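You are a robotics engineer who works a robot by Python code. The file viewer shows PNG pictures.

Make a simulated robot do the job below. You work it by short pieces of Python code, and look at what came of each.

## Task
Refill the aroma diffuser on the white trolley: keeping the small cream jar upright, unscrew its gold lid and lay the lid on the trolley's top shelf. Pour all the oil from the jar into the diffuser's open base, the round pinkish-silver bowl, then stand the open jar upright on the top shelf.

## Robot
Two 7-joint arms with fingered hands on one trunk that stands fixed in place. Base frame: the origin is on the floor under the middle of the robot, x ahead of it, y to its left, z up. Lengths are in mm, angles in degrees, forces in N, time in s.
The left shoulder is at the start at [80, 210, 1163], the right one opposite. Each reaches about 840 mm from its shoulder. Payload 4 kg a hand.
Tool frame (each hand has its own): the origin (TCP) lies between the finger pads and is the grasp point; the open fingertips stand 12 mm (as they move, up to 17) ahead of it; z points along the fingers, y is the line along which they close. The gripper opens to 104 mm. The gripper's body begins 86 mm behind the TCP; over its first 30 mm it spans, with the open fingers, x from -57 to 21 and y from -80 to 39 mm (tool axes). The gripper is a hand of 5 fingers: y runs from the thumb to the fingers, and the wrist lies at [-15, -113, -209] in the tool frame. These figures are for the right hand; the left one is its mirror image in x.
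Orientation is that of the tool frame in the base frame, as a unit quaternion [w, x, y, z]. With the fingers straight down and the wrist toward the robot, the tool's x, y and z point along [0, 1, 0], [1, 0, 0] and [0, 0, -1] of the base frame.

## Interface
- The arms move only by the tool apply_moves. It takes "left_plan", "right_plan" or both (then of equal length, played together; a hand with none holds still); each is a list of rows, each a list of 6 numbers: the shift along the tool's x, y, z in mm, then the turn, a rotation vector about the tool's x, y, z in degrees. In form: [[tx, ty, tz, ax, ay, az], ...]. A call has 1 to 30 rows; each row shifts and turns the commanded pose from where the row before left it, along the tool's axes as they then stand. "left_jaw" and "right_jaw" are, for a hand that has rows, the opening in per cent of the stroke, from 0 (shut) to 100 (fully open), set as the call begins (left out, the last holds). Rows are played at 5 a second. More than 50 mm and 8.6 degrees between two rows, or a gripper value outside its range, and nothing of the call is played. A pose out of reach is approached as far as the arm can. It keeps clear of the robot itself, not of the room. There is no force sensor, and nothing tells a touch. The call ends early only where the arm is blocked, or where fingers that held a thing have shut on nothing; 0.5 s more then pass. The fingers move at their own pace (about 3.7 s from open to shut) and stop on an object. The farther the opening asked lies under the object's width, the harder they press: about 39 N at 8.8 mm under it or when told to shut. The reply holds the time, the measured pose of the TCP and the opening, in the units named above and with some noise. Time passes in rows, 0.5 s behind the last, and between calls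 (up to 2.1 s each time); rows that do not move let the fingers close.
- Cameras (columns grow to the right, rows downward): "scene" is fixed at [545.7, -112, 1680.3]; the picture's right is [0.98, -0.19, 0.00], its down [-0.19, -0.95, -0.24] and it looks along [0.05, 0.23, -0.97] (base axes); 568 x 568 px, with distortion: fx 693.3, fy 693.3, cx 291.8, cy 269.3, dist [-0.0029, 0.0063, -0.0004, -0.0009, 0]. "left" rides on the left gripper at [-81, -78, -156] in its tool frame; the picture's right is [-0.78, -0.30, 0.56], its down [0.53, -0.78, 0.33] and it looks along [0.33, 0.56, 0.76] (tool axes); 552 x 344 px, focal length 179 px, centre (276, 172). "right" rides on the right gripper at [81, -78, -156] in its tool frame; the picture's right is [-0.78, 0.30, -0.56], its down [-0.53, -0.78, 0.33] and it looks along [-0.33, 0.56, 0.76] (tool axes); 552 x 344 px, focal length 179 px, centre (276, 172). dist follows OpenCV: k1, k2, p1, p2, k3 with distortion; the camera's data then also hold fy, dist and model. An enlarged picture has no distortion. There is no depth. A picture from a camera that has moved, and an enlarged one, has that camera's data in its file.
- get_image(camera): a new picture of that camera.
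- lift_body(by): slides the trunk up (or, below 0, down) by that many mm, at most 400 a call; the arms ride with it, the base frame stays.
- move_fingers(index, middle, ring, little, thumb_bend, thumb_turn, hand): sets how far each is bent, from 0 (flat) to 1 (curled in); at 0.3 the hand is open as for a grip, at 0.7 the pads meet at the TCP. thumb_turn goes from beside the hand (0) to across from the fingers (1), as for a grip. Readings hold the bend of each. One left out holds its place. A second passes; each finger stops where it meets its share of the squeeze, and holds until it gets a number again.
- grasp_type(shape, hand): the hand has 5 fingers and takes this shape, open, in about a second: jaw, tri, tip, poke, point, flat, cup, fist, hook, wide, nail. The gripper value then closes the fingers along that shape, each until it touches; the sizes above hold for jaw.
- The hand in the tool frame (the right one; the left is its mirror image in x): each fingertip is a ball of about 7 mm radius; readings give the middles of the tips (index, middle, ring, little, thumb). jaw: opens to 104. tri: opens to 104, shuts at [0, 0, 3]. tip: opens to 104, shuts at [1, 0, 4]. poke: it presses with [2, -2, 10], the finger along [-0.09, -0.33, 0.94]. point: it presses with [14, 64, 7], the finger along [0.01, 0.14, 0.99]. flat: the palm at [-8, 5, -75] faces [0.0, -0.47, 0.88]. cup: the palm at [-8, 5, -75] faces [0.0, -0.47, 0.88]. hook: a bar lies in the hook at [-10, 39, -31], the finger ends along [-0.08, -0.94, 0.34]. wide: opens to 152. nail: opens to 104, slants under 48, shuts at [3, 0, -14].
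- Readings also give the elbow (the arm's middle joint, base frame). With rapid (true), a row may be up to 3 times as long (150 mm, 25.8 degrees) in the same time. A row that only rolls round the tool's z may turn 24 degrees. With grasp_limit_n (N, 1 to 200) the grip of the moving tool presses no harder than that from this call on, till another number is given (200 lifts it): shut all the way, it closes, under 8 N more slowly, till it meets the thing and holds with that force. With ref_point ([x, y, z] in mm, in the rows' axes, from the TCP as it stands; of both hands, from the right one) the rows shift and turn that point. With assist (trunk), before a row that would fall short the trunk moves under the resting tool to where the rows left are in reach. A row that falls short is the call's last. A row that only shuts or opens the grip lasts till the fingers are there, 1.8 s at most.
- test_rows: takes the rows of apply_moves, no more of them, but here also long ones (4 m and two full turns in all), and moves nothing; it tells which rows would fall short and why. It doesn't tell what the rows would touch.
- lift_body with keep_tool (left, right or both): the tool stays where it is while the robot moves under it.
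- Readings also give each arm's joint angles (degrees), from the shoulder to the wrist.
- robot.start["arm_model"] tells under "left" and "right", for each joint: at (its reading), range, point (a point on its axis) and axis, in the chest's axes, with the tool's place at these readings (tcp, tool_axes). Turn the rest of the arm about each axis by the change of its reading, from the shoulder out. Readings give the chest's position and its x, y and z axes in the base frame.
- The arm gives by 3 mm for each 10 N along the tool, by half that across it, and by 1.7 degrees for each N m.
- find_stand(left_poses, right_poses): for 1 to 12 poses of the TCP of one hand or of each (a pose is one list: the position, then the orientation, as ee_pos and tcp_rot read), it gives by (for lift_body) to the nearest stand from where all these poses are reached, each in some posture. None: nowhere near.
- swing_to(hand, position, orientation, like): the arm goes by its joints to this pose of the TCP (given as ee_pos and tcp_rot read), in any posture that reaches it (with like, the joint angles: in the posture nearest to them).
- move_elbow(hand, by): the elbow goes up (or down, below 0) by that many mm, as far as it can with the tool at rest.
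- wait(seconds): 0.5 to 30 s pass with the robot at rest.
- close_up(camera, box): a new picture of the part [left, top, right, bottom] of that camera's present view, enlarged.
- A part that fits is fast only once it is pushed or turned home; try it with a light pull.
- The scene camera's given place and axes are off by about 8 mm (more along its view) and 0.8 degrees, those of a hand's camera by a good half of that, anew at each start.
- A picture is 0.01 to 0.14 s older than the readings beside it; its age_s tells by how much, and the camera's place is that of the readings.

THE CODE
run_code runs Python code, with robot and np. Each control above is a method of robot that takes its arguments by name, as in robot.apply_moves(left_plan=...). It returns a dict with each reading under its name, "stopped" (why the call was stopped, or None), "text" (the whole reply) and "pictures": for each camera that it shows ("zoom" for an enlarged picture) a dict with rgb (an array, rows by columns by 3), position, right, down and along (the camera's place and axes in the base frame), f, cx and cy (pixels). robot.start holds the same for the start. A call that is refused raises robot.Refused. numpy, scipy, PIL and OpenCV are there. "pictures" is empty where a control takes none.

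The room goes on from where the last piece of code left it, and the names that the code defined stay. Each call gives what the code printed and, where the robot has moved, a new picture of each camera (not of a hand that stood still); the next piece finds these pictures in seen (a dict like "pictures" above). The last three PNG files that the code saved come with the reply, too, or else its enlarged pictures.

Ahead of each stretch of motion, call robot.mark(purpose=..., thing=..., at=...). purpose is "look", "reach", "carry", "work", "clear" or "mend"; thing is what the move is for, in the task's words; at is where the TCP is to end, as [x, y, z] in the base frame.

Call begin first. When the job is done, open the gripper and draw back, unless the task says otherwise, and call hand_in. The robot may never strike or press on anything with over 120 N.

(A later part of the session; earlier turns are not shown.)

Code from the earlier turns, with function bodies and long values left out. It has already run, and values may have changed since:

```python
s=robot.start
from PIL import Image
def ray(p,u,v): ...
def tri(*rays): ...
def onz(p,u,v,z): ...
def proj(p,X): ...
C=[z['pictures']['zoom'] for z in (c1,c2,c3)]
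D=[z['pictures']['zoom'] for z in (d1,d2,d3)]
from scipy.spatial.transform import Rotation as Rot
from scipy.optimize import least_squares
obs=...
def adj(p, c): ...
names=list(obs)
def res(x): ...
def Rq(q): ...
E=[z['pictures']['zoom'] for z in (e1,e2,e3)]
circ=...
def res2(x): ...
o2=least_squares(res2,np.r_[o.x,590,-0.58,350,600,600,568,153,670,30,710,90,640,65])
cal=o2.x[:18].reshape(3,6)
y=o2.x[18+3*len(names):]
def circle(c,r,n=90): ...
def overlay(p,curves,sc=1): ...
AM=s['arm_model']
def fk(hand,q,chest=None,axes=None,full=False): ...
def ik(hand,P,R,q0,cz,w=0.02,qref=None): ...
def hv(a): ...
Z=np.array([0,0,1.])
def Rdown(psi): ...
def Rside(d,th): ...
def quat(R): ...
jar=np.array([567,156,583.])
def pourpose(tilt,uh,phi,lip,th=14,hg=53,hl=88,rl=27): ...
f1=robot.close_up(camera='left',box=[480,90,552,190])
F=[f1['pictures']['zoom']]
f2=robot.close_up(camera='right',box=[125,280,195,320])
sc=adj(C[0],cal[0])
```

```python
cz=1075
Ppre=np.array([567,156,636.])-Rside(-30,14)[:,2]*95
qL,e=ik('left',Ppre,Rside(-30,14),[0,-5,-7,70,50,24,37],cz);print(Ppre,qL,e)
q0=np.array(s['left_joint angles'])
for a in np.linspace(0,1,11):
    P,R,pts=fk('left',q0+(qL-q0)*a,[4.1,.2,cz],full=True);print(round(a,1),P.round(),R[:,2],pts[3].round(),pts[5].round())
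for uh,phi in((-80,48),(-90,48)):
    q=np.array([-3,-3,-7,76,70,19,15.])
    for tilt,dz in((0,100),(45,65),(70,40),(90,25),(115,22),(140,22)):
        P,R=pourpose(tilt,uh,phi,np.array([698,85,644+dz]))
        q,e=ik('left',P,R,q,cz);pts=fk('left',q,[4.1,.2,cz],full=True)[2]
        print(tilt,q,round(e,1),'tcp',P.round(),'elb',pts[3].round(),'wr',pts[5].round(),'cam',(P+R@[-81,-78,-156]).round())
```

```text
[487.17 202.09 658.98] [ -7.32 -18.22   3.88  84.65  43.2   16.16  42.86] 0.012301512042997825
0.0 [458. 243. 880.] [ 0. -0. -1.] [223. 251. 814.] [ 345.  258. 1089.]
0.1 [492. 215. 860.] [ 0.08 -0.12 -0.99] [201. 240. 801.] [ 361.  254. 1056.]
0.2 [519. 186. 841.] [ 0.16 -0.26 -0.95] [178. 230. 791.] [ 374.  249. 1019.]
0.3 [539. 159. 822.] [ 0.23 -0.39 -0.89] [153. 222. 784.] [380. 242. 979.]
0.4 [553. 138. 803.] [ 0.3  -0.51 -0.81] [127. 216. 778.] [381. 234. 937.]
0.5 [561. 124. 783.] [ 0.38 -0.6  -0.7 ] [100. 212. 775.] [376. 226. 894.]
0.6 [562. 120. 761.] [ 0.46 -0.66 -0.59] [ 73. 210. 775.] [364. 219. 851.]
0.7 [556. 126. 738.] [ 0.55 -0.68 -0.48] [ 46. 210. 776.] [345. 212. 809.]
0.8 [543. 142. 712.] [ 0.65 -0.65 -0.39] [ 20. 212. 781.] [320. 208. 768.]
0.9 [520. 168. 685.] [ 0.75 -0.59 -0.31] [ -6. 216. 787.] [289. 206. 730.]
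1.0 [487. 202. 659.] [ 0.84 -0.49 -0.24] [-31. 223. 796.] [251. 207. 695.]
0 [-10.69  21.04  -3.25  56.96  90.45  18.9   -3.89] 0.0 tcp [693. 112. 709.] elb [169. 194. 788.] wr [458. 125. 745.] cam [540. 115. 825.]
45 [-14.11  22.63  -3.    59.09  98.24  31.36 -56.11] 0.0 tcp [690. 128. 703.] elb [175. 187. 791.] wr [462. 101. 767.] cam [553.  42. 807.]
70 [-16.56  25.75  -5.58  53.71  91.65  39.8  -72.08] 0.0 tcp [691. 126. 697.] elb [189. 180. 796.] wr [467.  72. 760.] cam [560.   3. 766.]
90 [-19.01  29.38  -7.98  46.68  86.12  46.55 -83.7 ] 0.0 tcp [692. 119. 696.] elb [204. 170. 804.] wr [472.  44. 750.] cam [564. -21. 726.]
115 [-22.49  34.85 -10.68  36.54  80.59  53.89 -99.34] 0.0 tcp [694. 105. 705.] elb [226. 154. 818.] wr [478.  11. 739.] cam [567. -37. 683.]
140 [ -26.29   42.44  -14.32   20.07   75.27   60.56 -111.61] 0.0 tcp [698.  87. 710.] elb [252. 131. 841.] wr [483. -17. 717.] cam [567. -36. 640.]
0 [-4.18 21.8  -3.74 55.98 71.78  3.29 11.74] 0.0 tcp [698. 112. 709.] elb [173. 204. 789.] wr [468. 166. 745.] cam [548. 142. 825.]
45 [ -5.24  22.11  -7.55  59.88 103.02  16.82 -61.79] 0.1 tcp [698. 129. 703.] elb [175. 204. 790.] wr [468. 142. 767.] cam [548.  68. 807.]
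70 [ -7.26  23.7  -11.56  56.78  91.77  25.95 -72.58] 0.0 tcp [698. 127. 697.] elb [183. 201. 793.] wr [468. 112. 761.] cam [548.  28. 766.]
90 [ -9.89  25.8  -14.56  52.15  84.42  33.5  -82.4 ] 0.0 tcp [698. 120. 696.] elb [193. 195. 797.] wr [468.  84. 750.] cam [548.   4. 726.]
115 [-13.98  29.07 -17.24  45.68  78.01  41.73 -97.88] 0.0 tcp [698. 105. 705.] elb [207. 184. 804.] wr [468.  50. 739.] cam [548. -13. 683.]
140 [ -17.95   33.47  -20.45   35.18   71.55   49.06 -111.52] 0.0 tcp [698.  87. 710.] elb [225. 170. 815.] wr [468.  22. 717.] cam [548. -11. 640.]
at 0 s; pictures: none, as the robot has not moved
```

```python
HL=np.array([[-6,59,3],[11,59,4],[28,60,0],[43,57,-19],[0,-60,2],[50,60,-55],[55,20,-75],[-20,65,-40],[50,-30,-110],[-81,-78,-156]],float)
for Ppre in ([470,215,700.],[465,225,715.]):
    Ppre=np.array(Ppre)
    qL,e=ik('left',Ppre,Rside(-30,14),[0,-15,-7,90,55,20,30],cz);print(Ppre,qL,e)
    out=[]
    for a in np.linspace(0,1,21):
        P,R=fk('left',q0+(qL-q0)*a,[4.1,.2,cz]);W=HL@R.T+P
        d=np.hypot(np.maximum(np.linalg.norm(W[:,:2]-jar[:2],axis=1)-36,0),np.maximum(W[:,2]-675,0));out.append(d.min().round())
    print(out)
```

```text
[470. 215. 700.] [ -5.39 -23.7    5.09  95.85  52.34  10.09  33.23] 0.009997920911618063
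[np.float64(210.0), np.float64(198.0), np.float64(188.0), np.float64(179.0), np.float64(172.0), np.float64(164.0), np.float64(154.0), np.float64(145.0), np.float64(138.0), np.float64(132.0), np.float64(124.0), np.float64(114.0), np.float64(103.0), np.float64(90.0), np.float64(77.0), np.float64(63.0), np.float64(54.0), np.float64(46.0), np.float64(51.0), np.float64(68.0), np.float64(93.0)]
[465. 225. 715.] [ -4.4  -25.25   6.63  99.52  53.61   6.88  32.03] 0.009381514302698206
[np.float64(210.0), np.float64(199.0), np.float64(189.0), np.float64(179.0), np.float64(172.0), np.float64(165.0), np.float64(157.0), np.float64(149.0), np.float64(142.0), np.float64(136.0), np.float64(128.0), np.float64(120.0), np.float64(109.0), np.float64(98.0), np.float64(86.0), np.float64(75.0), np.float64(67.0), np.float64(62.0), np.float64(68.0), np.float64(84.0), np.float64(103.0)]
at 0 s; pictures: none, as the robot has not moved
```

```python
robot.mark(purpose='reach',thing='small cream jar',at=[567,156,636])
r=robot.lift_body(by=-87);print(r['text'])
r=robot.swing_to(hand='left',position=[465,225,715],orientation=quat(Rside(-30,14)),like=[float(x) for x in qL]);print(r['text'])
```

```text
t: 1.6
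left_ee_pos: [459.4, 243.4, 880.0]
left_tcp_rot: [0.0, 0.707, 0.707, 0.0]
left_opening: 103.7
left_shape: jaw
left_bend: [0.3, 0.3, 0.3, 0.3, 0.3, 0.97]
left_fingertips: [[-6.2, 58.5, 2.9], [10.8, 59.2, 4.6], [28.5, 59.6, -0.5], [43.0, 56.9, -19.4], [-0.2, -58.7, 1.5]]
left_joint angles: [15.4, 33.7, -5.7, 119.3, 9.9, -115.7, -2.2]
left_elbow: [223.5, 249.4, 812.1]
right_ee_pos: [584.8, -91.8, 895.0]
right_tcp_rot: [-0.002, 0.707, 0.708, -0.001]
right_opening: 103.7
right_shape: jaw
right_bend: [0.3, 0.3, 0.3, 0.3, 0.3, 0.97]
right_fingertips: [[5.8, 57.9, 3.6], [-10.8, 59.0, 4.7], [-28.4, 59.6, -0.4], [-43.7, 57.0, -19.0], [-0.9, -59.6, 1.6]]
right_joint angles: [0.0, 52.5, -21.7, 88.2, 5.8, -102.5, 22.1]
right_elbow: [306.5, -217.0, 878.4]
trunk travel left (down, up): [-451.0, 389.0]
chest position: [2.5, 0.7, 1074.9]
chest axes: [[1.0, 0.0, -0.0026], [0.0, 1.0, -0.0004], [0.0026, 0.0004, 1.0]]
t: 5.5
left_ee_pos: [465.6, 225.2, 715.3]
left_tcp_rot: [0.596, 0.205, 0.76, -0.158]
left_opening: 103.7
left_shape: jaw
left_bend: [0.3, 0.3, 0.3, 0.3, 0.3, 0.97]
left_fingertips: [[-6.2, 58.5, 2.9], [10.8, 59.2, 4.6], [28.5, 59.6, -0.5], [43.0, 56.9, -19.4], [-0.2, -58.7, 1.5]]
left_joint angles: [-5.4, -25.3, 7.0, 99.2, 53.1, 7.8, 32.7]
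left_elbow: [-66.6, 219.4, 814.5]
right_ee_pos: [585.1, -90.4, 894.6]
right_tcp_rot: [-0.002, 0.707, 0.708, -0.001]
right_opening: 103.7
right_shape: jaw
right_bend: [0.3, 0.3, 0.3, 0.3, 0.3, 0.97]
right_fingertips: [[5.8, 57.9, 3.6], [-10.8, 59.0, 4.7], [-28.4, 59.6, -0.4], [-43.7, 57.0, -19.0], [-0.9, -59.6, 1.6]]
right_joint angles: [0.1, 52.4, -21.7, 88.0, 5.8, -102.2, 22.1]
right_elbow: [306.2, -216.2, 878.7]
trunk travel left (down, up): [-451.0, 389.0]
chest position: [2.0, 0.8, 1076.7]
chest axes: [[1.0, 0.0, -0.002], [0.0, 1.0, -0.0003], [0.002, 0.0003, 1.0]]
at 5 s; pictures: scene, right, left
```

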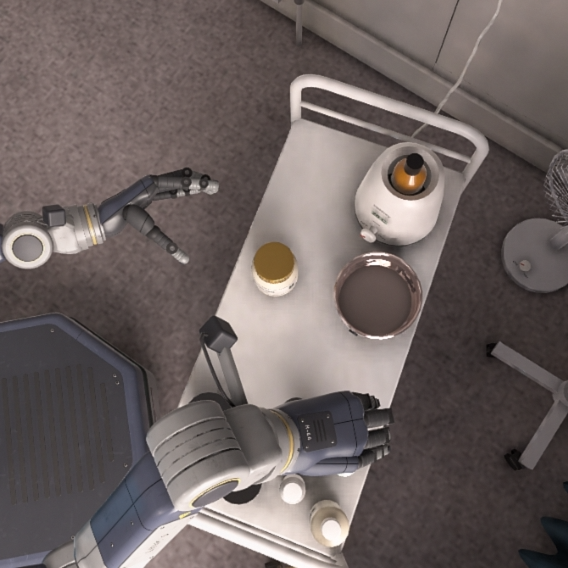

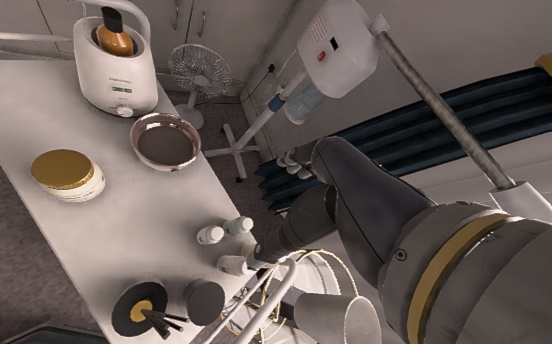

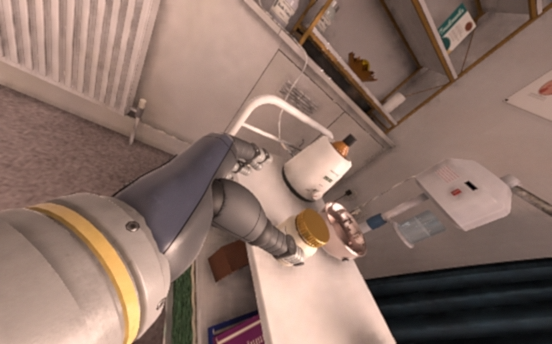

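```python
r1=r
def cu(cam,box): return robot.close_up(camera=cam,box=box)['pictures']['zoom']
G=[cu('left',[270,200,345,270]),cu('left',[275,125,385,265]),cu('scene',[120,160,240,280])]
S1=dict(seen)
```

```text
at 5 s; pictures: 022_zoom.png, 023_zoom.png, 024_zoom.png
```

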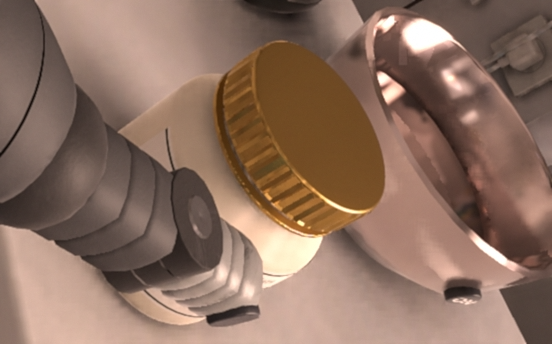

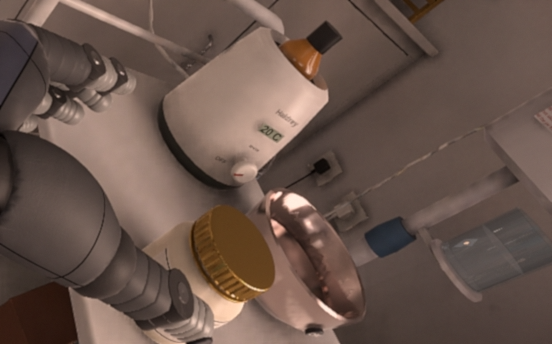

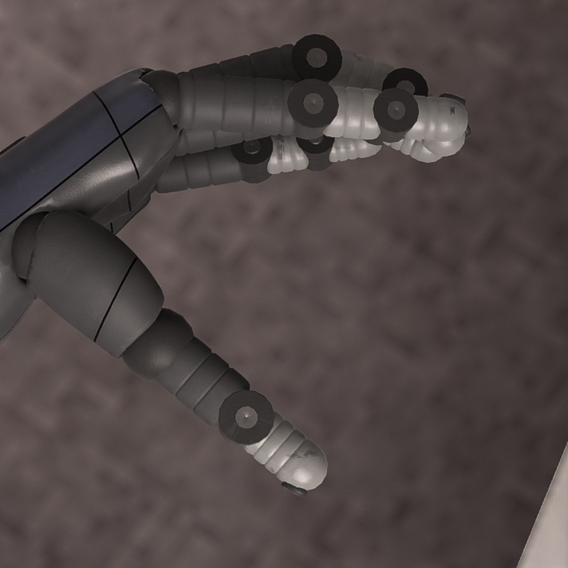

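```python
obs['btn'].append((2,G[0],463,295));obs['red'].append((2,G[1],238,175));obs['20C'].append((2,G[1],270,132));obs['cap'].append((2,G[1],333,31))
circ['lid']+=[(2,G[0],278,41),(2,G[0],384,180),(2,G[0],356,212),(2,G[0],255,80)]
circ['rim']+=[(2,G[1],367,305),(2,G[1],283,188),(2,G[0],365,35),(2,G[0],395,7)]
def wtips(r,h): return np.array(r[h+'_fingertips'])@Rq(r[h+'_tcp_rot']).T+r[h+'_ee_pos']
known=[(0,G[2],wtips(r1,'left')[0],444,119,3),(0,G[2],wtips(r1,'left')[4],304,466,3)]
def res3(x):
    r=list(res2(x));c=x[:18].reshape(3,6)
    for k,p,X,u,v,sg in known: r+=list((proj(adj(p,c[k]),X)[0]-[u,v])/sg)
    return np.array(r)
def refit():
    global o2,cal,y
    o2=least_squares(res3,o2.x,loss='soft_l1',f_scale=2)
    cal=o2.x[:18].reshape(3,6);print(cal)
    y=o2.x[18+3*len(names):];print(y,np.degrees(y[1]))
    cov=np.linalg.inv(o2.jac.T@o2.jac);print(np.sqrt(np.diag(cov))[-13:])
    print(np.abs(o2.fun).max(),o2.fun[-40:])
refit()
jc=y[5:7];zl=y[7];zs=y[0]
Image.fromarray(overlay(adj(G[0],cal[2]),[circle([*jc,zl],y[8]),circle([*jc,zl-16],31),circle([*jc,zs],34),circle([*jc,zs+55],36),circle([*jc,zs+63],36)],2)).save('ov0.png')
```

```text
[[ 3.43 -3.78  6.1   0.33 -0.51 -0.35]
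 [ 0.75  0.54 -4.01 -0.15  0.13  0.53]
 [-0.71  6.62 -4.21 -0.02  0.04  0.22]]
[581.26  -0.54 336.93 644.38 699.4  565.42 156.54 671.9   29.89 711.47  82.93 642.93  67.41] -30.891599783860023
[2.54 0.   2.02 2.49 2.96 0.96 0.59 1.27 0.22 1.5  0.67 1.23 0.36]
2.6484121557602216 [ 0.39  0.96 -0.26 -0.25 -0.26  1.16 -0.41  0.46  0.83 -0.33  0.05 -0.3  -0.22 -0.84  0.02 -0.8  -0.25 -0.14  0.55  0.44 -0.48 -0.19 -0.07 -0.26
  0.04  0.38 -1.67 -1.03  1.33  0.15  1.38 -0.2   0.02 -0.06 -0.01 -0.53  0.3  -0.37 -1.24 -0.18]
at 5 s; pictures: ov0.png
```

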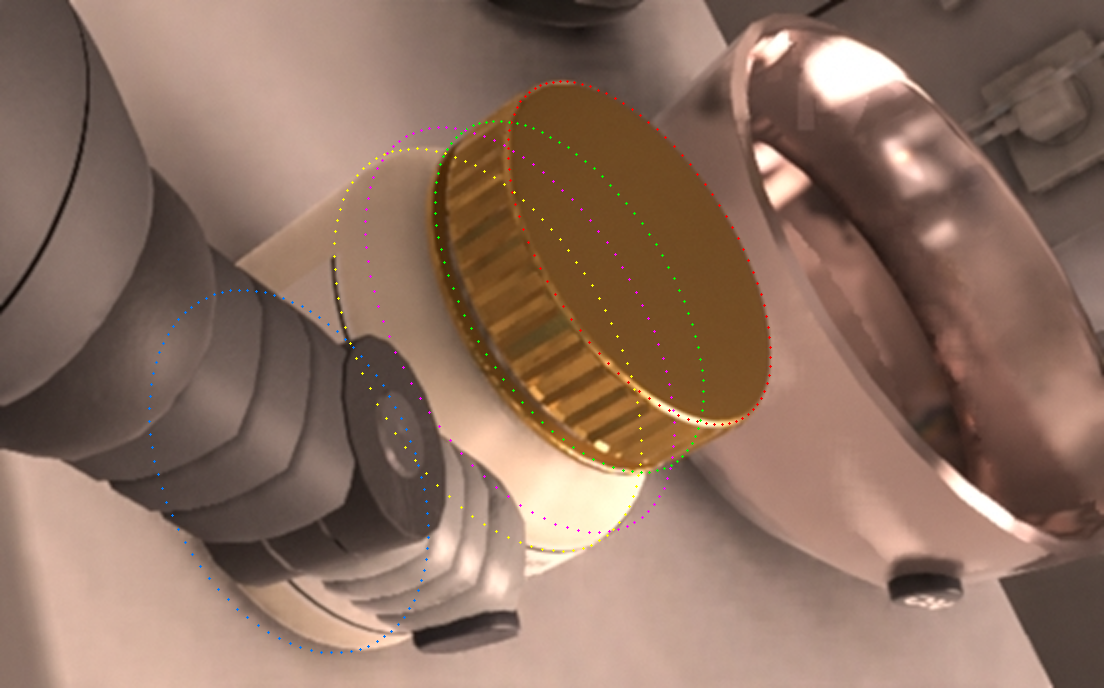

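```python
from scipy.spatial.transform import Slerp
cmd={'left':(np.array([465,225,715.]),Rside(-30,14)),'right':(np.array([584.8,-91.6,895.]),Rdown(0))}
def rows_of(hand,poses):
    P,R=cmd[hand];out=[]
    for P2,R2 in poses:
        out.append([float(v) for v in np.r_[R.T@(P2-P),np.degrees(Rot.from_matrix(R.T@R2).as_rotvec())]]);P,R=P2,R2
    return out
def ease(n): t=np.arange(1,n+1)/n;return t*t*(3-2*t)
def bez(pts,t):
    pts=[np.array(p,float) for p in pts]
    while len(pts)>1: pts=[a+(b-a)*t for a,b in zip(pts[:-1],pts[1:])]
    return pts[0]
def path(hand,ctrl,R2,n):
    P,R=cmd[hand];sl=Slerp([0,1],Rot.from_matrix([R,R2]))
    return [(bez([P]+list(ctrl),t),sl(min(t,1)).as_matrix()) for t in ease(n)]
def report(r,hands=('left','right')):
    print('t',r['t'],'stopped',r['stopped'],'chest',r['chest position'])
    for h in hands:
        P,R=cmd[h]
        print(h,'pos',r[h+'_ee_pos'],'err',np.array(r[h+'_ee_pos'])-P,'roterr',np.degrees(Rot.from_matrix(Rq(r[h+'_tcp_rot'])@R.T).as_rotvec()),'open',r[h+'_opening'],r[h+'_shape'])
        print('   tips',r[h+'_fingertips'],'bend',r[h+'_bend']);print('   q',r[h+'_joint angles'],'elbow',r[h+'_elbow'])
def go(left=None,right=None,test=False,**kw):
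    a={}
    if left is not None:a['left_plan']=rows_of('left',left)
    if right is not None:a['right_plan']=rows_of('right',right)
    if test:
        for k,v in a.items(): v=np.array(v);print(k,len(v),np.linalg.norm(v[:,:3],axis=1).max().round(1),np.linalg.norm(v[:,3:],axis=1).max().round(1))
        t=robot.test_rows(**a);print(t['text']);return t
    r=robot.apply_moves(**a,**kw)
    if left is not None:cmd['left']=left[-1]
    if right is not None:cmd['right']=right[-1]
    extra=[l for l in r['text'].split('\n') if not l.startswith(('left_','right_','t:','trunk','chest'))]
    if extra:print(extra)
    report(r);return r
jar=np.array([565.4,156.5,581.3]);bowl=np.array([711.5,83,643.])
RL=Rside(-30,16);PL=jar+[0,0,51]
pl=path('left',[PL-RL[:,2]*85,PL],RL,13)
pr=path('right',[[575,60,890],[565.4,156.5,820],[565.4,156.5,725]],Rdown(-25),13)
go(pl,pr,test=True)
```

```text
left_plan 13 16.9 0.2
right_plan 13 38.8 2.9
every row is in reach
left fingertips at the last pose, as now bent (base frame): [[598.0, 204.0, 637.0], [596.0, 207.0, 621.0], [589.0, 212.0, 605.0], [568.0, 221.0, 596.0], [538.0, 104.0, 632.0]]
right fingertips at the last pose, as now bent (base frame): [[619.0, 137.0, 722.0], [613.0, 122.0, 721.0], [606.0, 106.0, 725.0], [598.0, 93.0, 744.0], [511.0, 181.0, 723.0]]
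at 5 s; pictures: scene
```

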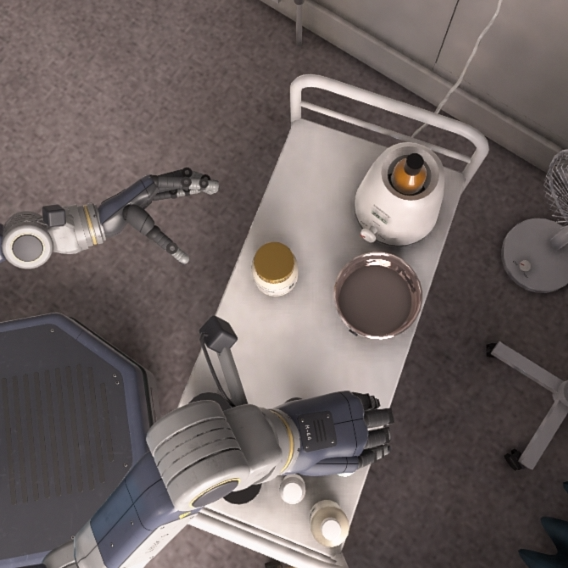

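```python
robot.mark(purpose='reach',thing='small cream jar and its gold lid',at=[565,156,632])
r=robot.grasp_type(shape='tri',hand='right');report(r,['right'])
r=go(pl,pr,right_jaw=76,left_jaw=92)
r2=r
H=[cu('left',[235,135,345,275]),cu('right',[190,130,330,270]),cu('scene',[210,200,350,340])]
```

```text
t 6.4 stopped None chest [2.0, 0.8, 1076.7]
right pos [585.0, -90.4, 894.6] err [ 0.2  1.2 -0.4] roterr [0.08 0.24 0.  ] open 102.2 tri
   tips [[8.1, 57.8, 2.7], [-9.0, 59.2, 3.6], [-24.5, -7.2, -50.4], [-35.7, -8.1, -55.2], [-0.9, -59.6, 1.6]] bend [0.31, 0.3, 0.92, 0.92, 0.3, 0.97]
   q [0.1, 52.4, -21.7, 88.0, 5.8, -102.2, 22.1] elbow [306.2, -216.2, 878.7]
["left joints allow a turn about the tool's z of: [280.0, 0.0]", "right joints allow a turn about the tool's z of: [20.0, -120.0]"]
t 10.1 stopped None chest [2.6, 1.3, 1076.5]
left pos [565.6, 157.8, 632.5] err [0.2 1.3 0.2] roterr [-0.29 -0.18  0.06] open 92.9 jaw
   tips [[-5.9, 54.8, 3.8], [11.0, 55.0, 4.4], [27.4, 54.8, 0.3], [42.4, 53.8, -16.8], [0.6, -56.6, 3.0]] bend [0.33, 0.33, 0.33, 0.34, 0.35, 0.98]
   q [-3.0, -1.8, -7.6, 68.3, 61.3, 20.9, 24.7] elbow [50.6, 213.0, 776.7]
right pos [561.8, 155.3, 725.1] err [-3.6 -1.2  0.1] roterr [-0.06  0.1  -0.16] open 80.4 tri
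   tips [[8.4, 46.9, 3.4], [-8.8, 46.6, 3.9], [-24.2, -7.3, -55.5], [-35.9, -8.6, -62.2], [0.4, -47.1, 3.5]] bend [0.39, 0.4, 0.95, 0.96, 0.39, 0.99]
   q [-39.5, 60.2, -26.2, 33.7, -13.9, -84.1, 80.4] elbow [281.2, -57.5, 909.9]
at 10 s; pictures: scene, right, left, 029_zoom.png, 030_zoom.png, 031_zoom.png
```

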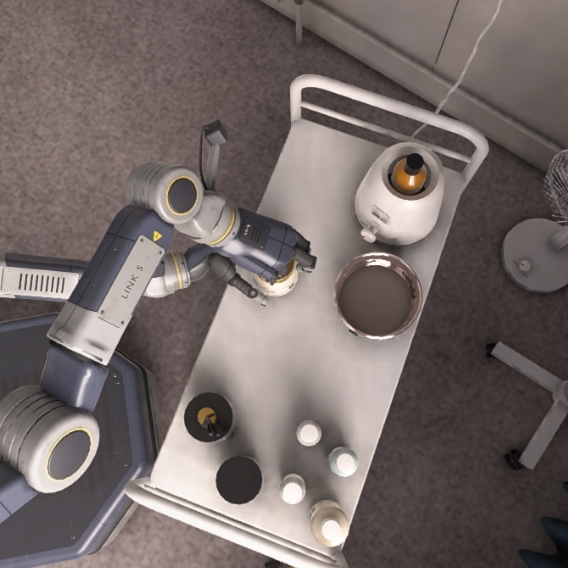

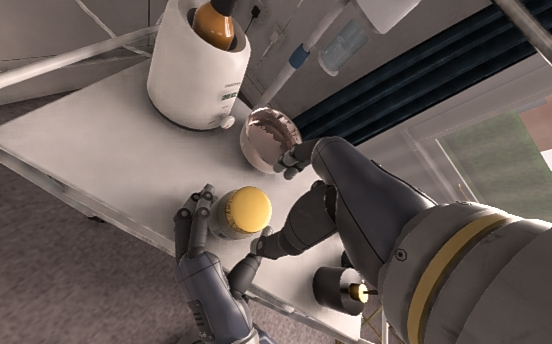

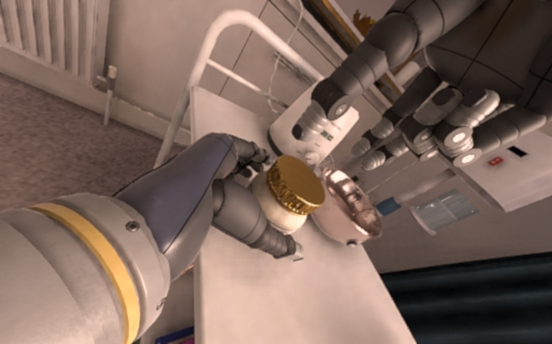

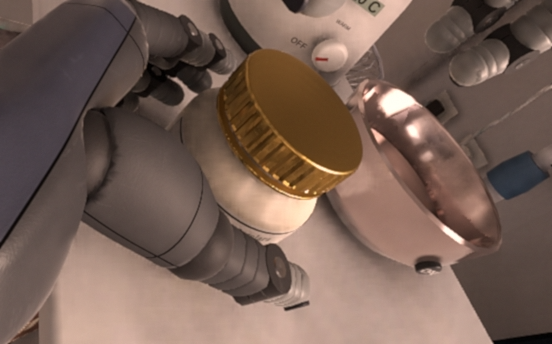

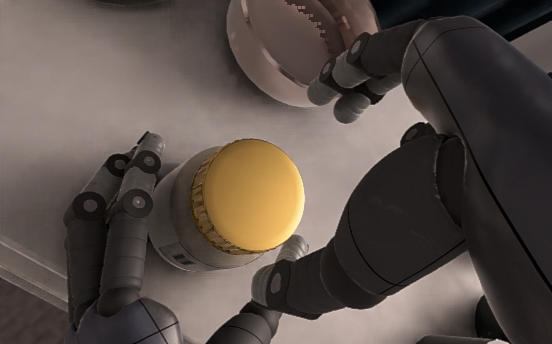

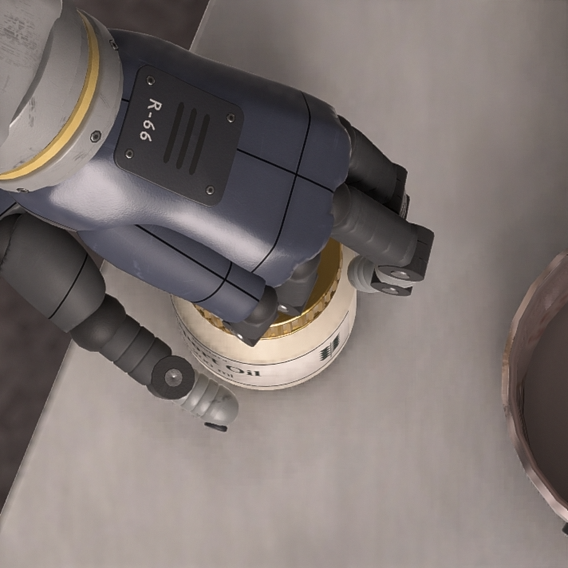

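```python
obs['btn'].append((2,H[0],428,266));obs['red'].append((2,H[0],322,60))
circ['lid']+=[(2,H[0],268,49),(2,H[0],362,152),(2,H[0],338,173),(2,H[0],247,80),(1,H[1],250,139),(1,H[1],304,196),(1,H[1],255,252),(1,H[1],203,195)]
print(proj(adj(H[0],cal[2]),wtips(r2,'right')),proj(adj(H[1],cal[1]),wtips(r2,'right')),proj(adj(H[1],cal[1]),wtips(r2,'left')),proj(adj(H[2],cal[0]),wtips(r2,'left')))
known.append((0,H[2],wtips(r2,'left')[4],218,407,3))
refit()
jc=y[5:7];zl=y[7];zs=y[0]
def ball(p,X,rad=7):
    a=np.linspace(0,2*np.pi,20);d=X-p['position'];d/=np.linalg.norm(d);u=np.cross(d,p['right']);u/=np.linalg.norm(u);v=np.cross(d,u)
    return X+rad*(np.outer(np.cos(a),u)+np.outer(np.sin(a),v))
for i,(p,k) in enumerate(((H[0],2),(H[1],1),(H[2],0))):
    p=adj(p,cal[k])
    Image.fromarray(overlay(p,[circle([*jc,zl],y[8]),circle([*jc,zs+55],36),np.vstack([ball(p,X) for X in wtips(r2,'left')]),np.vstack([ball(p,X) for X in wtips(r2,'right')])],2)).save(f'ov{i}.png')
```

```text
[[ 447.17   26.22]
 [ 472.17   58.42]
 [ 666.62 -104.93]
 [ 755.96 -102.81]
 [ 318.29  -27.62]] [[324.11  92.26]
 [349.35 110.99]
 [448.19 199.96]
 [485.54 215.22]
 [272.93 289.93]] [[153.15 145.47]
 [141.36 158.03]
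 [127.38 175.36]
 [104.29 208.56]
 [297.35 248.1 ]] [[323.99 142.5 ]
 [314.9  151.08]
 [295.22 155.57]
 [246.54 148.68]
 [220.07 411.29]]
[[ 2.93 -4.04  4.4   0.29 -0.47 -0.32]
 [ 0.12  1.07 -5.06 -0.13  0.29  0.57]
 [-1.76  4.06 -6.1  -0.28  0.1   0.31]]
[579.56  -0.54 337.04 645.54 700.29 565.55 156.27 671.49  30.05 711.67  82.45 642.82  67.58] -30.877485004812293
[2.26 0.   1.85 1.96 2.35 0.67 0.56 0.87 0.16 0.93 0.57 0.95 0.24]
2.6540102756205215 [ 0.15 -0.56  1.38 -1.32 -1.17 -0.09 -0.7   0.68  0.82 -0.05  0.11  0.36  0.02 -0.34 -0.44 -0.11  0.3   0.48 -0.63 -0.26 -0.25 -0.31  0.01  0.47
 -2.19 -0.96  1.83  0.3   1.99  0.02  0.1   0.01  0.2  -0.44  0.28 -0.5  -1.09 -0.46  0.64  1.02]
at 10 s; pictures: ov0.png, ov1.png, ov2.png
```

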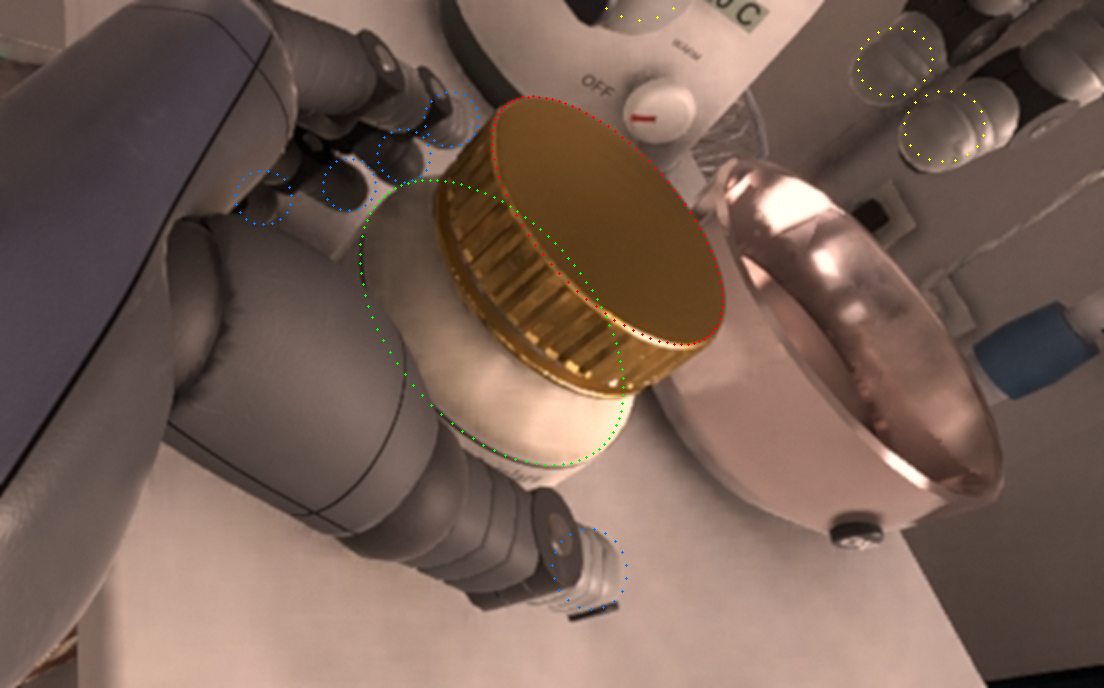

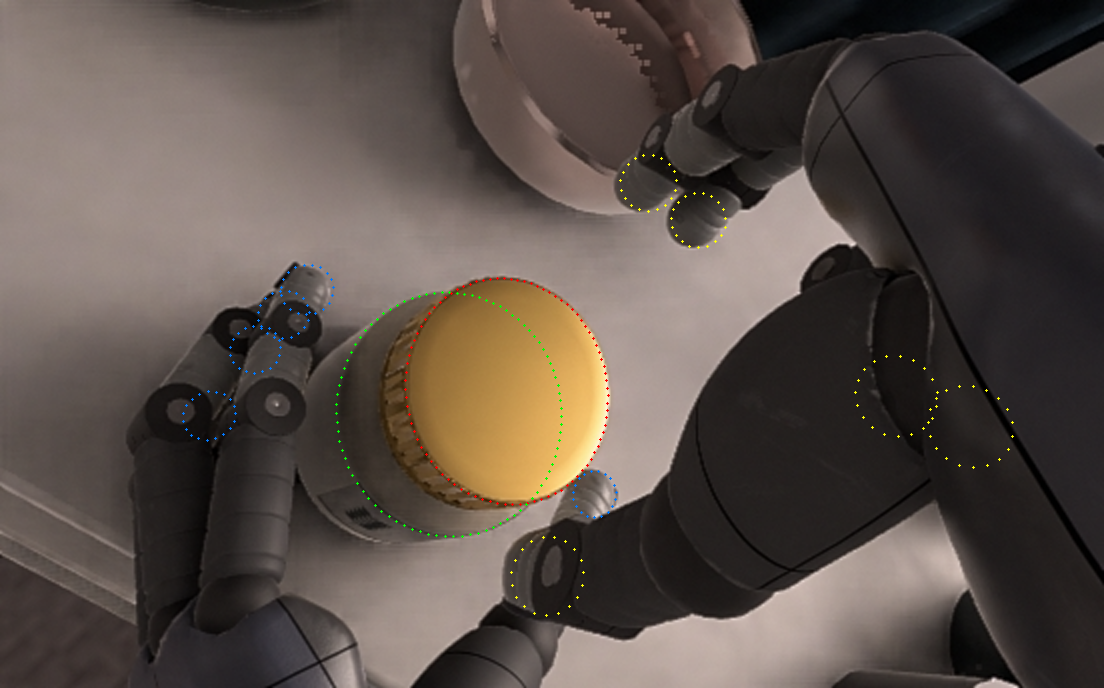

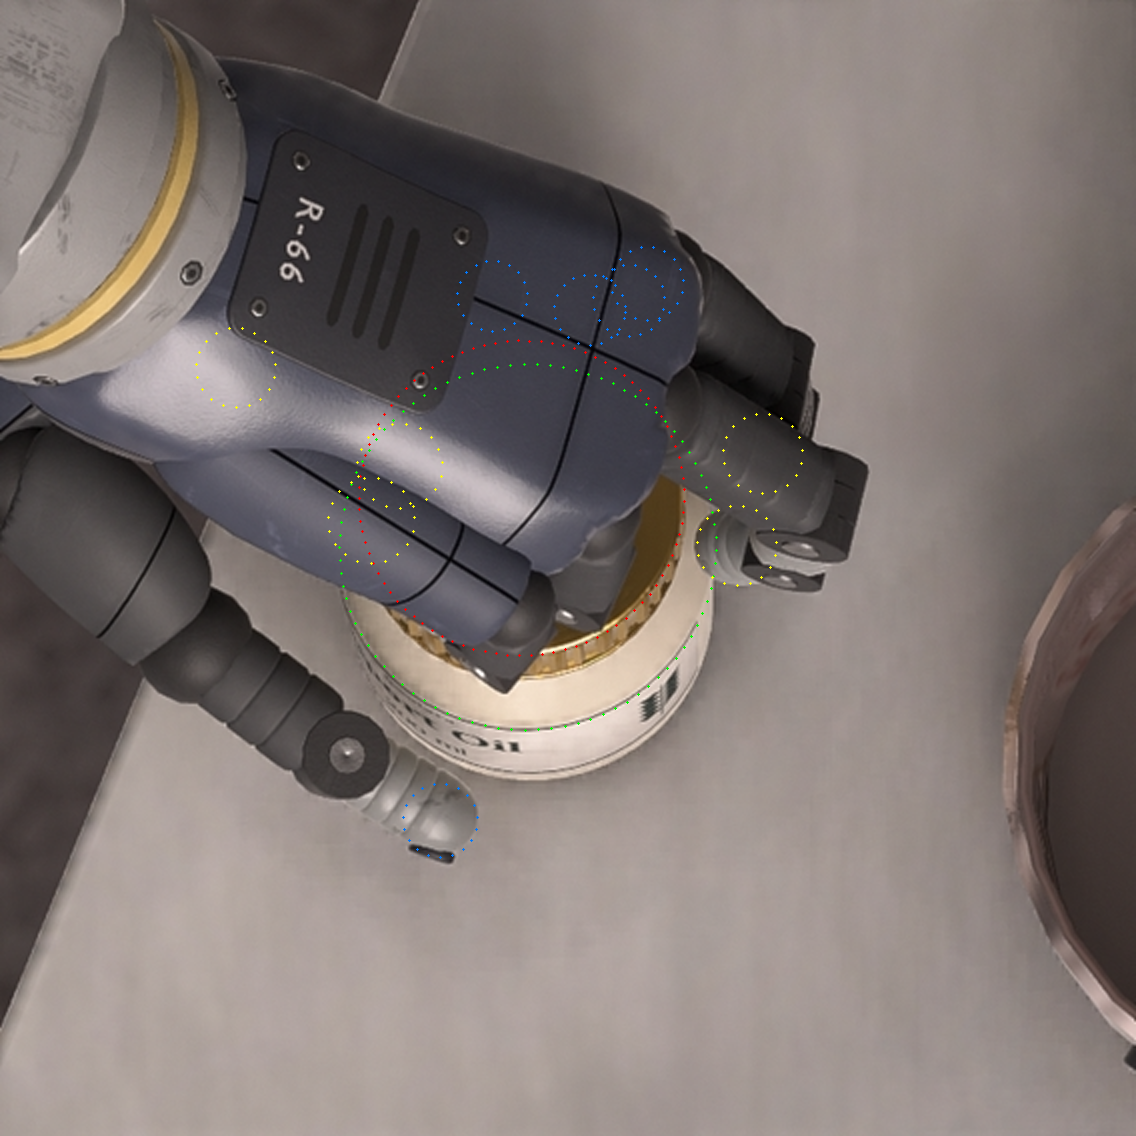

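```python
jar=np.array([565.5,156.3,580.3])
cmd['right']=(np.array(r['right_ee_pos']),cmd['right'][1])
robot.mark(purpose='reach',thing='small cream jar and its gold lid',at=[565.5,156.3,667.5])
PL=np.array([565.2,155.5,630.5])
pl=path('left',[PL],RL,2);pl+= [pl[-1]]*5
pr=path('right',[[565.5,156.3,700],[565.5,156.3,667.5]],Rdown(-25),7)
r=go(pl,pr,left_jaw=0)
r3=r
K=[cu('left',[245,140,345,260]),cu('right',[215,130,335,260])]
```

```text
["left joints allow a turn about the tool's z of: [280.0, 0.0]", "right joints allow a turn about the tool's z of: [0.0, -110.0]"]
t 12.0 stopped None chest [2.5, 1.3, 1076.5]
left pos [564.9, 155.9, 630.8] err [-0.3  0.4  0.3] roterr [-0.16 -0.22 -0.11] open 52.0 jaw
   tips [[-6.2, 40.0, 4.7], [11.1, 40.7, 3.8], [28.5, 40.1, 0.1], [41.8, 34.9, -12.5], [-2.2, -38.3, 2.9]] bend [0.45, 0.45, 0.45, 0.5, 0.55, 0.99]
   q [-3.2, -1.8, -7.8, 68.0, 61.1, 21.4, 25.0] elbow [50.6, 213.0, 776.7]
right pos [568.1, 157.7, 667.8] err [2.6 1.4 0.3] roterr [-0.06  0.1  -0.16] open 80.4 tri
   tips [[8.4, 46.9, 3.4], [-8.8, 46.6, 3.9], [-24.2, -7.3, -55.5], [-35.9, -8.6, -62.2], [0.4, -47.1, 3.5]] bend [0.39, 0.4, 0.95, 0.96, 0.39, 0.99]
   q [-42.4, 61.9, -26.2, 18.7, -14.4, -72.6, 85.5] elbow [274.4, -44.7, 918.4]
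at 12 s; pictures: scene, right, left, 034_zoom.png, 035_zoom.png
```

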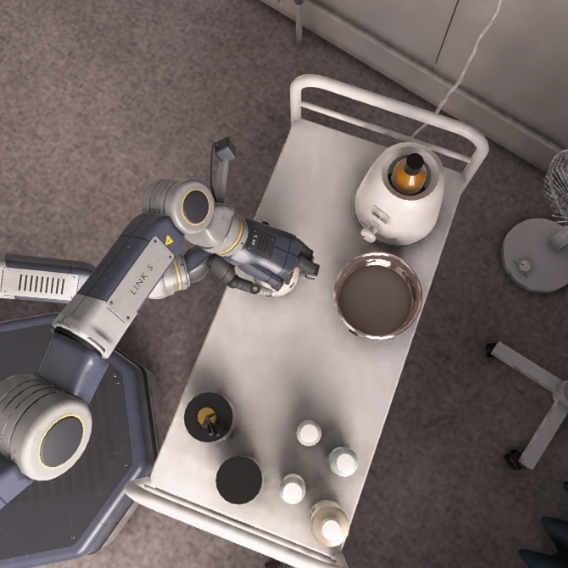

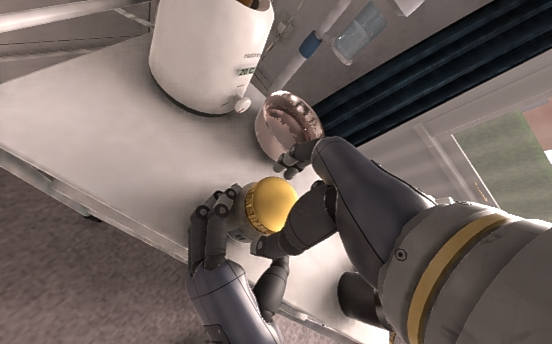

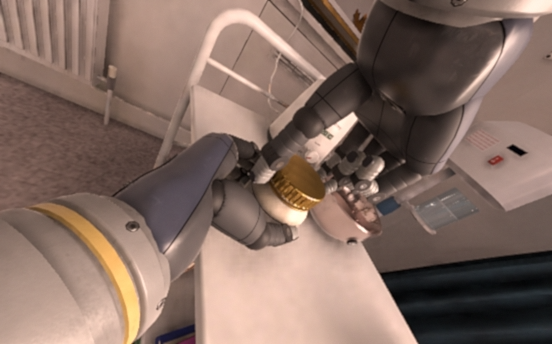

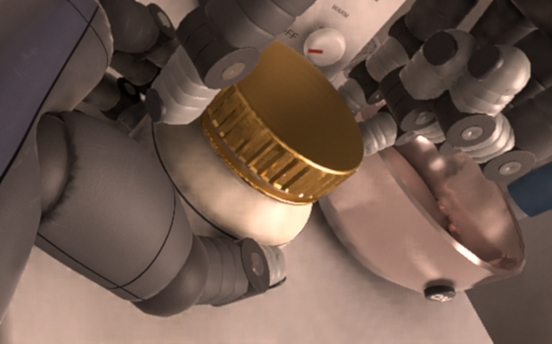

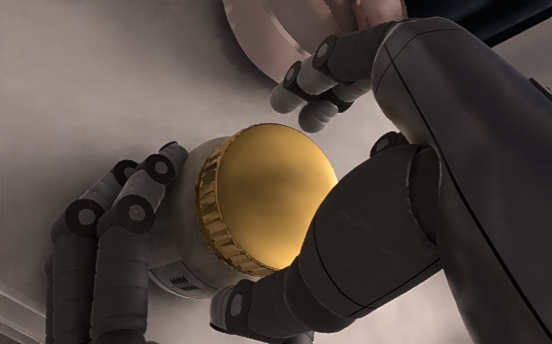

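```python
def circ3(c,nrm,r,n=90):
    nrm=np.array(nrm,float);nrm/=np.linalg.norm(nrm);u=np.cross(nrm,[0.3,1,0.01]);u/=np.linalg.norm(u);v=np.cross(nrm,u);a=np.linspace(0,2*np.pi,n)
    return np.array(c)+r*(np.outer(np.cos(a),u)+np.outer(np.sin(a),v))
def fitcirc(pts,c0,rad=30.05):
    def f(x):
        n=np.array([x[3],x[4],1]);out=[]
        for k,p,u,v in pts:
            o,d=ray(adj(p,cal[k]),u,v);X=o+d*((x[:3]-o)@n)/(d@n);out.append(np.linalg.norm(X-x[:3])-rad)
        return out
    o=least_squares(f,np.r_[c0,0,0]);print('centre',o.x[:3],'tilt',np.degrees(o.x[3:]),o.fun);return o.x
x=fitcirc([(2,K[0],363,153),(2,K[0],342,174),(2,K[0],278,41),(2,K[0],240,95),(2,K[0],285,150),(2,K[0],335,90),(1,K[1],268,123),(1,K[1],217,190),(1,K[1],337,180),(1,K[1],272,268),(1,K[1],320,146)],[565,156,671])
def showjar(pics,top,nrm=(0,0,1),r_=None):
    nrm=np.array(nrm,float);nrm/=np.linalg.norm(nrm);top=np.array(top)
    for i,(p,k) in enumerate(pics):
        p=adj(p,cal[k]);cs=[circ3(top,nrm,30.05),circ3(top-nrm*35.5,nrm,36)]
        if r_ is not None: cs+=[np.vstack([ball(p,X) for X in wtips(r_,h)]) for h in('left','right')]
        Image.fromarray(overlay(p,cs,2)).save(f'ov{i}.png')
showjar([(K[0],2),(K[1],1)],[565.55,156.3,671.5],r_=r3)
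```

```text
centre [567.94 156.49 670.92] tilt [0.03 0.77] [ 0.34 -0.14  0.24 -0.3   0.32 -0.35 -0.16  0.39 -0.2   0.2   0.63]
at 12 s; pictures: ov0.png, ov1.png
```

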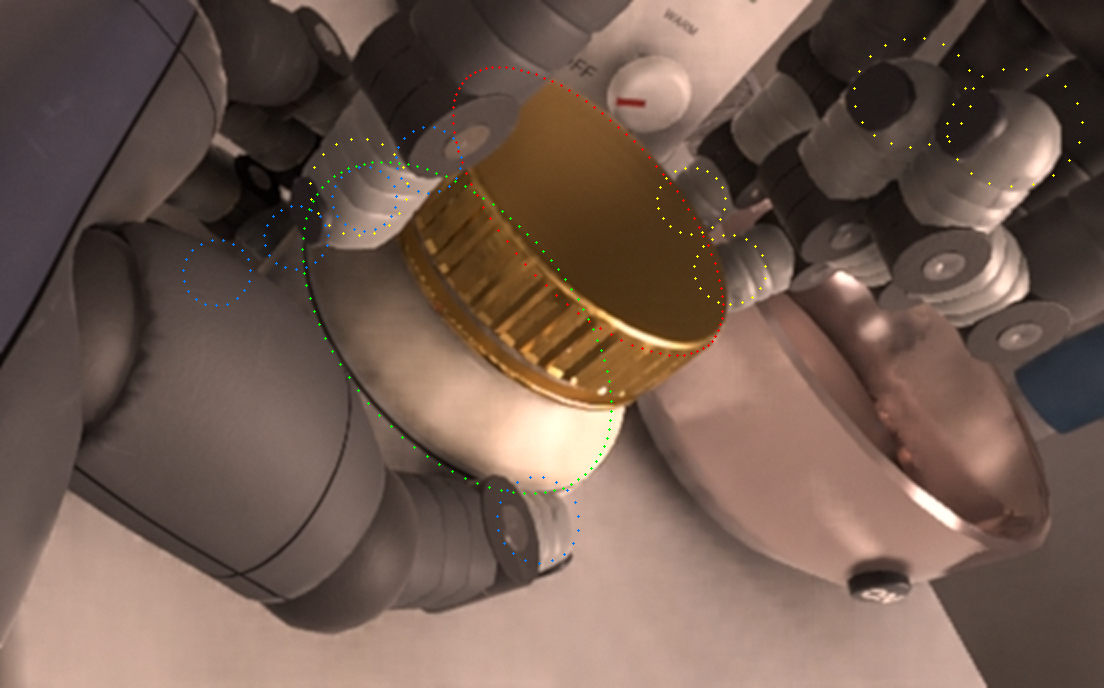

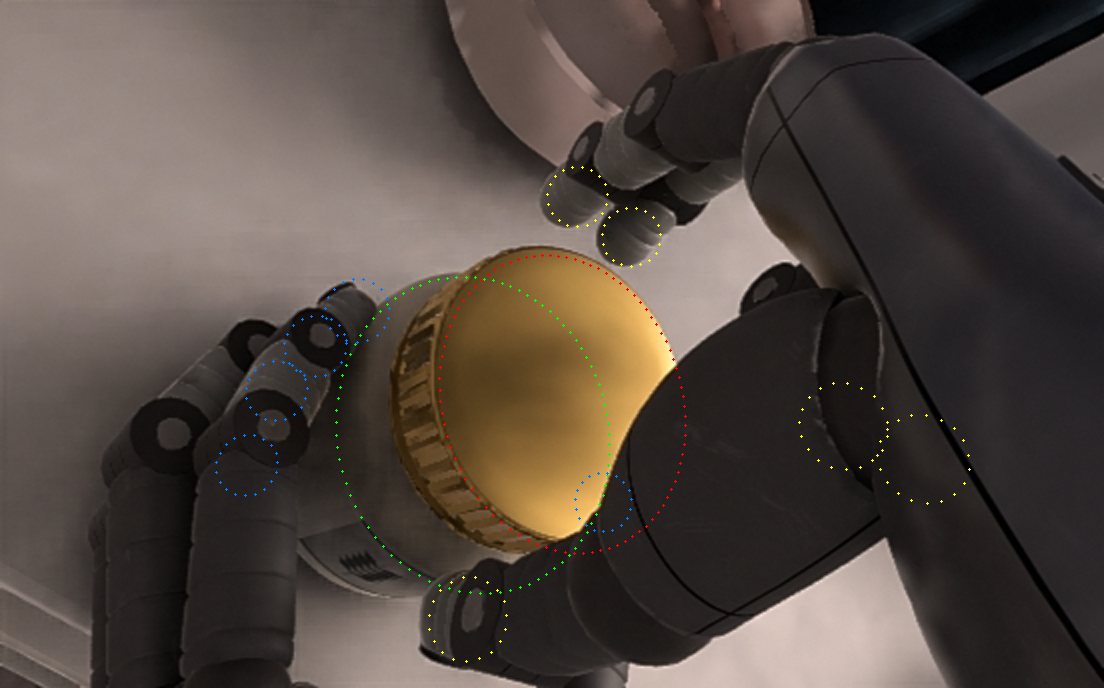

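```python
cmd['right']=(np.array(r['right_ee_pos']),cmd['right'][1])
LC=np.array([567.9,156.8,667.5])
robot.mark(purpose='work',thing='gold lid',at=LC.tolist())
r=go(right=[(LC,Rdown(-25))]*6,right_jaw=0)
def stroke(a,b,z0,z1,n):
    return [(np.array([LC[0],LC[1],z0+(z1-z0)*t]),Rdown(a+(b-a)*t)) for t in ease(n)]
go(right=stroke(-25,90,667.5,668.5,16),test=True)
r4=r
L=[cu('left',[245,140,345,260]),cu('right',[215,130,335,260]),cu('scene',[228,222,324,318])]
```

```text
["right joints allow a turn about the tool's z of: [0.0, -110.0]"]
t 14.8 stopped None chest [2.8, 1.4, 1076.5]
left pos [565.2, 155.9, 630.8] err [0.  0.4 0.3] roterr [-0.31 -0.18 -0.09] open 51.5 jaw
   tips [[-6.2, 40.0, 4.7], [11.1, 40.7, 3.8], [26.7, 40.3, 0.4], [42.1, 34.8, -11.9], [0.5, -38.7, 3.2]] bend [0.45, 0.45, 0.45, 0.51, 0.55, 1.0]
   q [-3.2, -1.8, -7.7, 68.0, 60.8, 21.2, 25.3] elbow [50.6, 213.0, 776.7]
right pos [567.0, 156.4, 668.6] err [-0.9 -0.4  1.1] roterr [-0.06  0.1  -0.  ] open 42.0 tri
   tips [[9.1, 32.0, 4.6], [-10.1, 31.7, 3.9], [-25.1, -6.5, -63.2], [-36.5, -6.0, -69.5], [0.6, -35.1, 3.1]] bend [0.51, 0.51, 1.0, 1.0, 0.55, 1.0]
   q [-42.1, 61.1, -26.2, 20.0, -14.4, -73.0, 85.3] elbow [271.1, -46.7, 915.6]
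right_plan 16 0.1 10.7
every row is in reach
right fingertips at the last pose, as now bent (base frame): [[559.0, 189.0, 665.0], [578.0, 189.0, 665.0], [593.0, 151.0, 733.0], [605.0, 151.0, 739.0], [567.0, 122.0, 666.0]]
at 15 s; pictures: scene, right, 039_zoom.png, 040_zoom.png, 041_zoom.png
```

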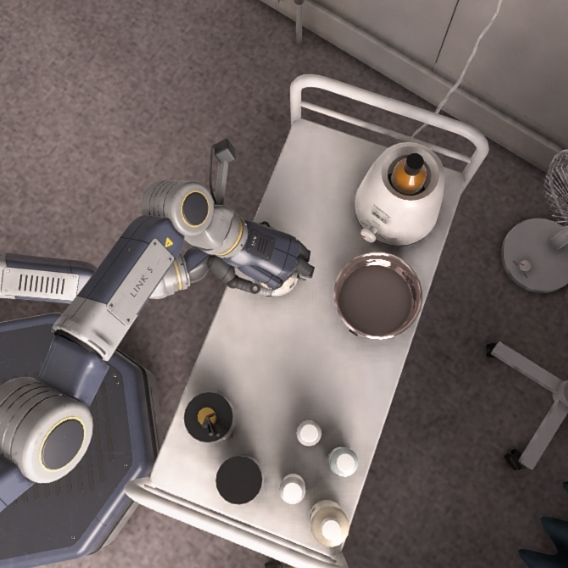

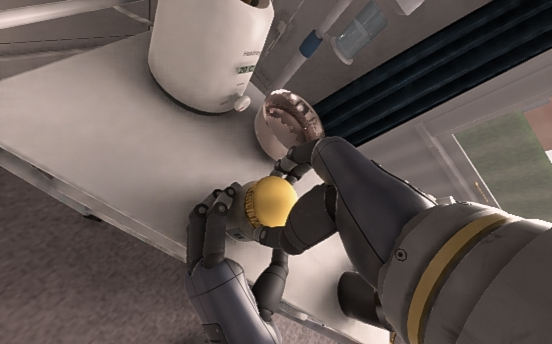

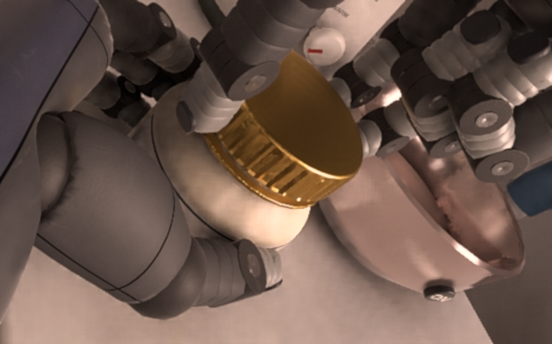

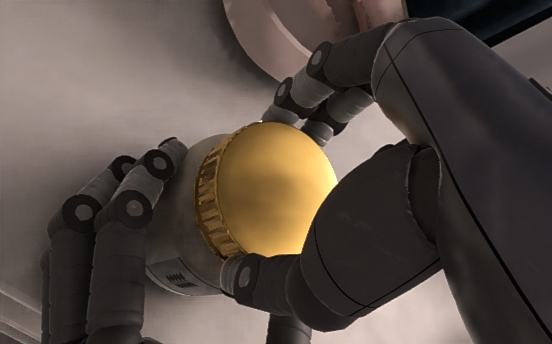

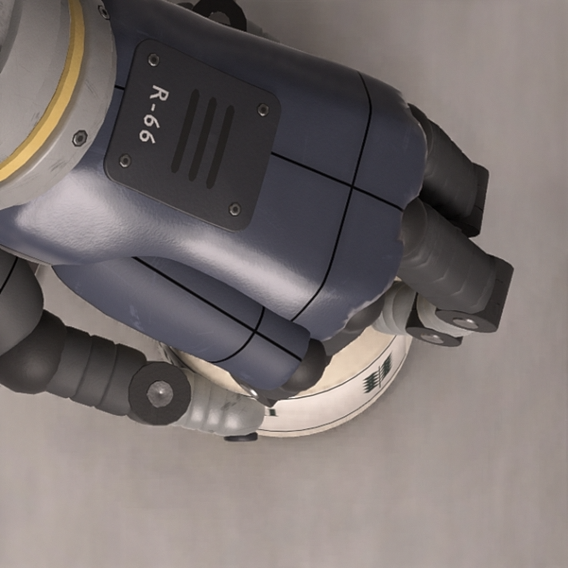

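```python
r=go(right=stroke(-25,90,667.5,668.3,18))
r5=r
M=[cu('left',[245,140,345,260]),cu('right',[215,130,335,260]),cu('scene',[228,222,324,318])]
```

```text
["right joints allow a turn about the tool's z of: [120.0, 0.0]"]
t 18.7 stopped None chest [2.4, 0.7, 1075.8]
left pos [564.5, 155.0, 631.0] err [-0.7 -0.5  0.5] roterr [-0.13 -0.23  0.04] open 50.3 jaw
   tips [[-6.4, 39.4, 3.5], [11.1, 40.7, 3.8], [26.7, 40.3, 0.4], [42.1, 34.8, -11.9], [0.5, -38.7, 3.2]] bend [0.45, 0.45, 0.45, 0.51, 0.55, 1.0]
   q [-3.2, -1.7, -7.9, 68.1, 61.7, 21.4, 24.4] elbow [51.1, 212.7, 778.2]
right pos [569.6, 156.1, 669.4] err [ 1.7 -0.7  1.1] roterr [ 0.11  0.11 -0.23] open 39.9 tri
   tips [[9.4, 31.0, 3.5], [-6.7, 31.0, 4.1], [-24.6, -5.3, -64.9], [-36.5, -6.0, -69.5], [2.1, -35.4, 2.8]] bend [0.52, 0.52, 1.0, 1.0, 0.55, 0.99]
   q [-24.7, 66.2, -23.4, 10.0, 59.1, -61.0, -75.4] elbow [327.0, -107.3, 937.0]
at 19 s; pictures: scene, right, 044_zoom.png, 045_zoom.png, 046_zoom.png
```

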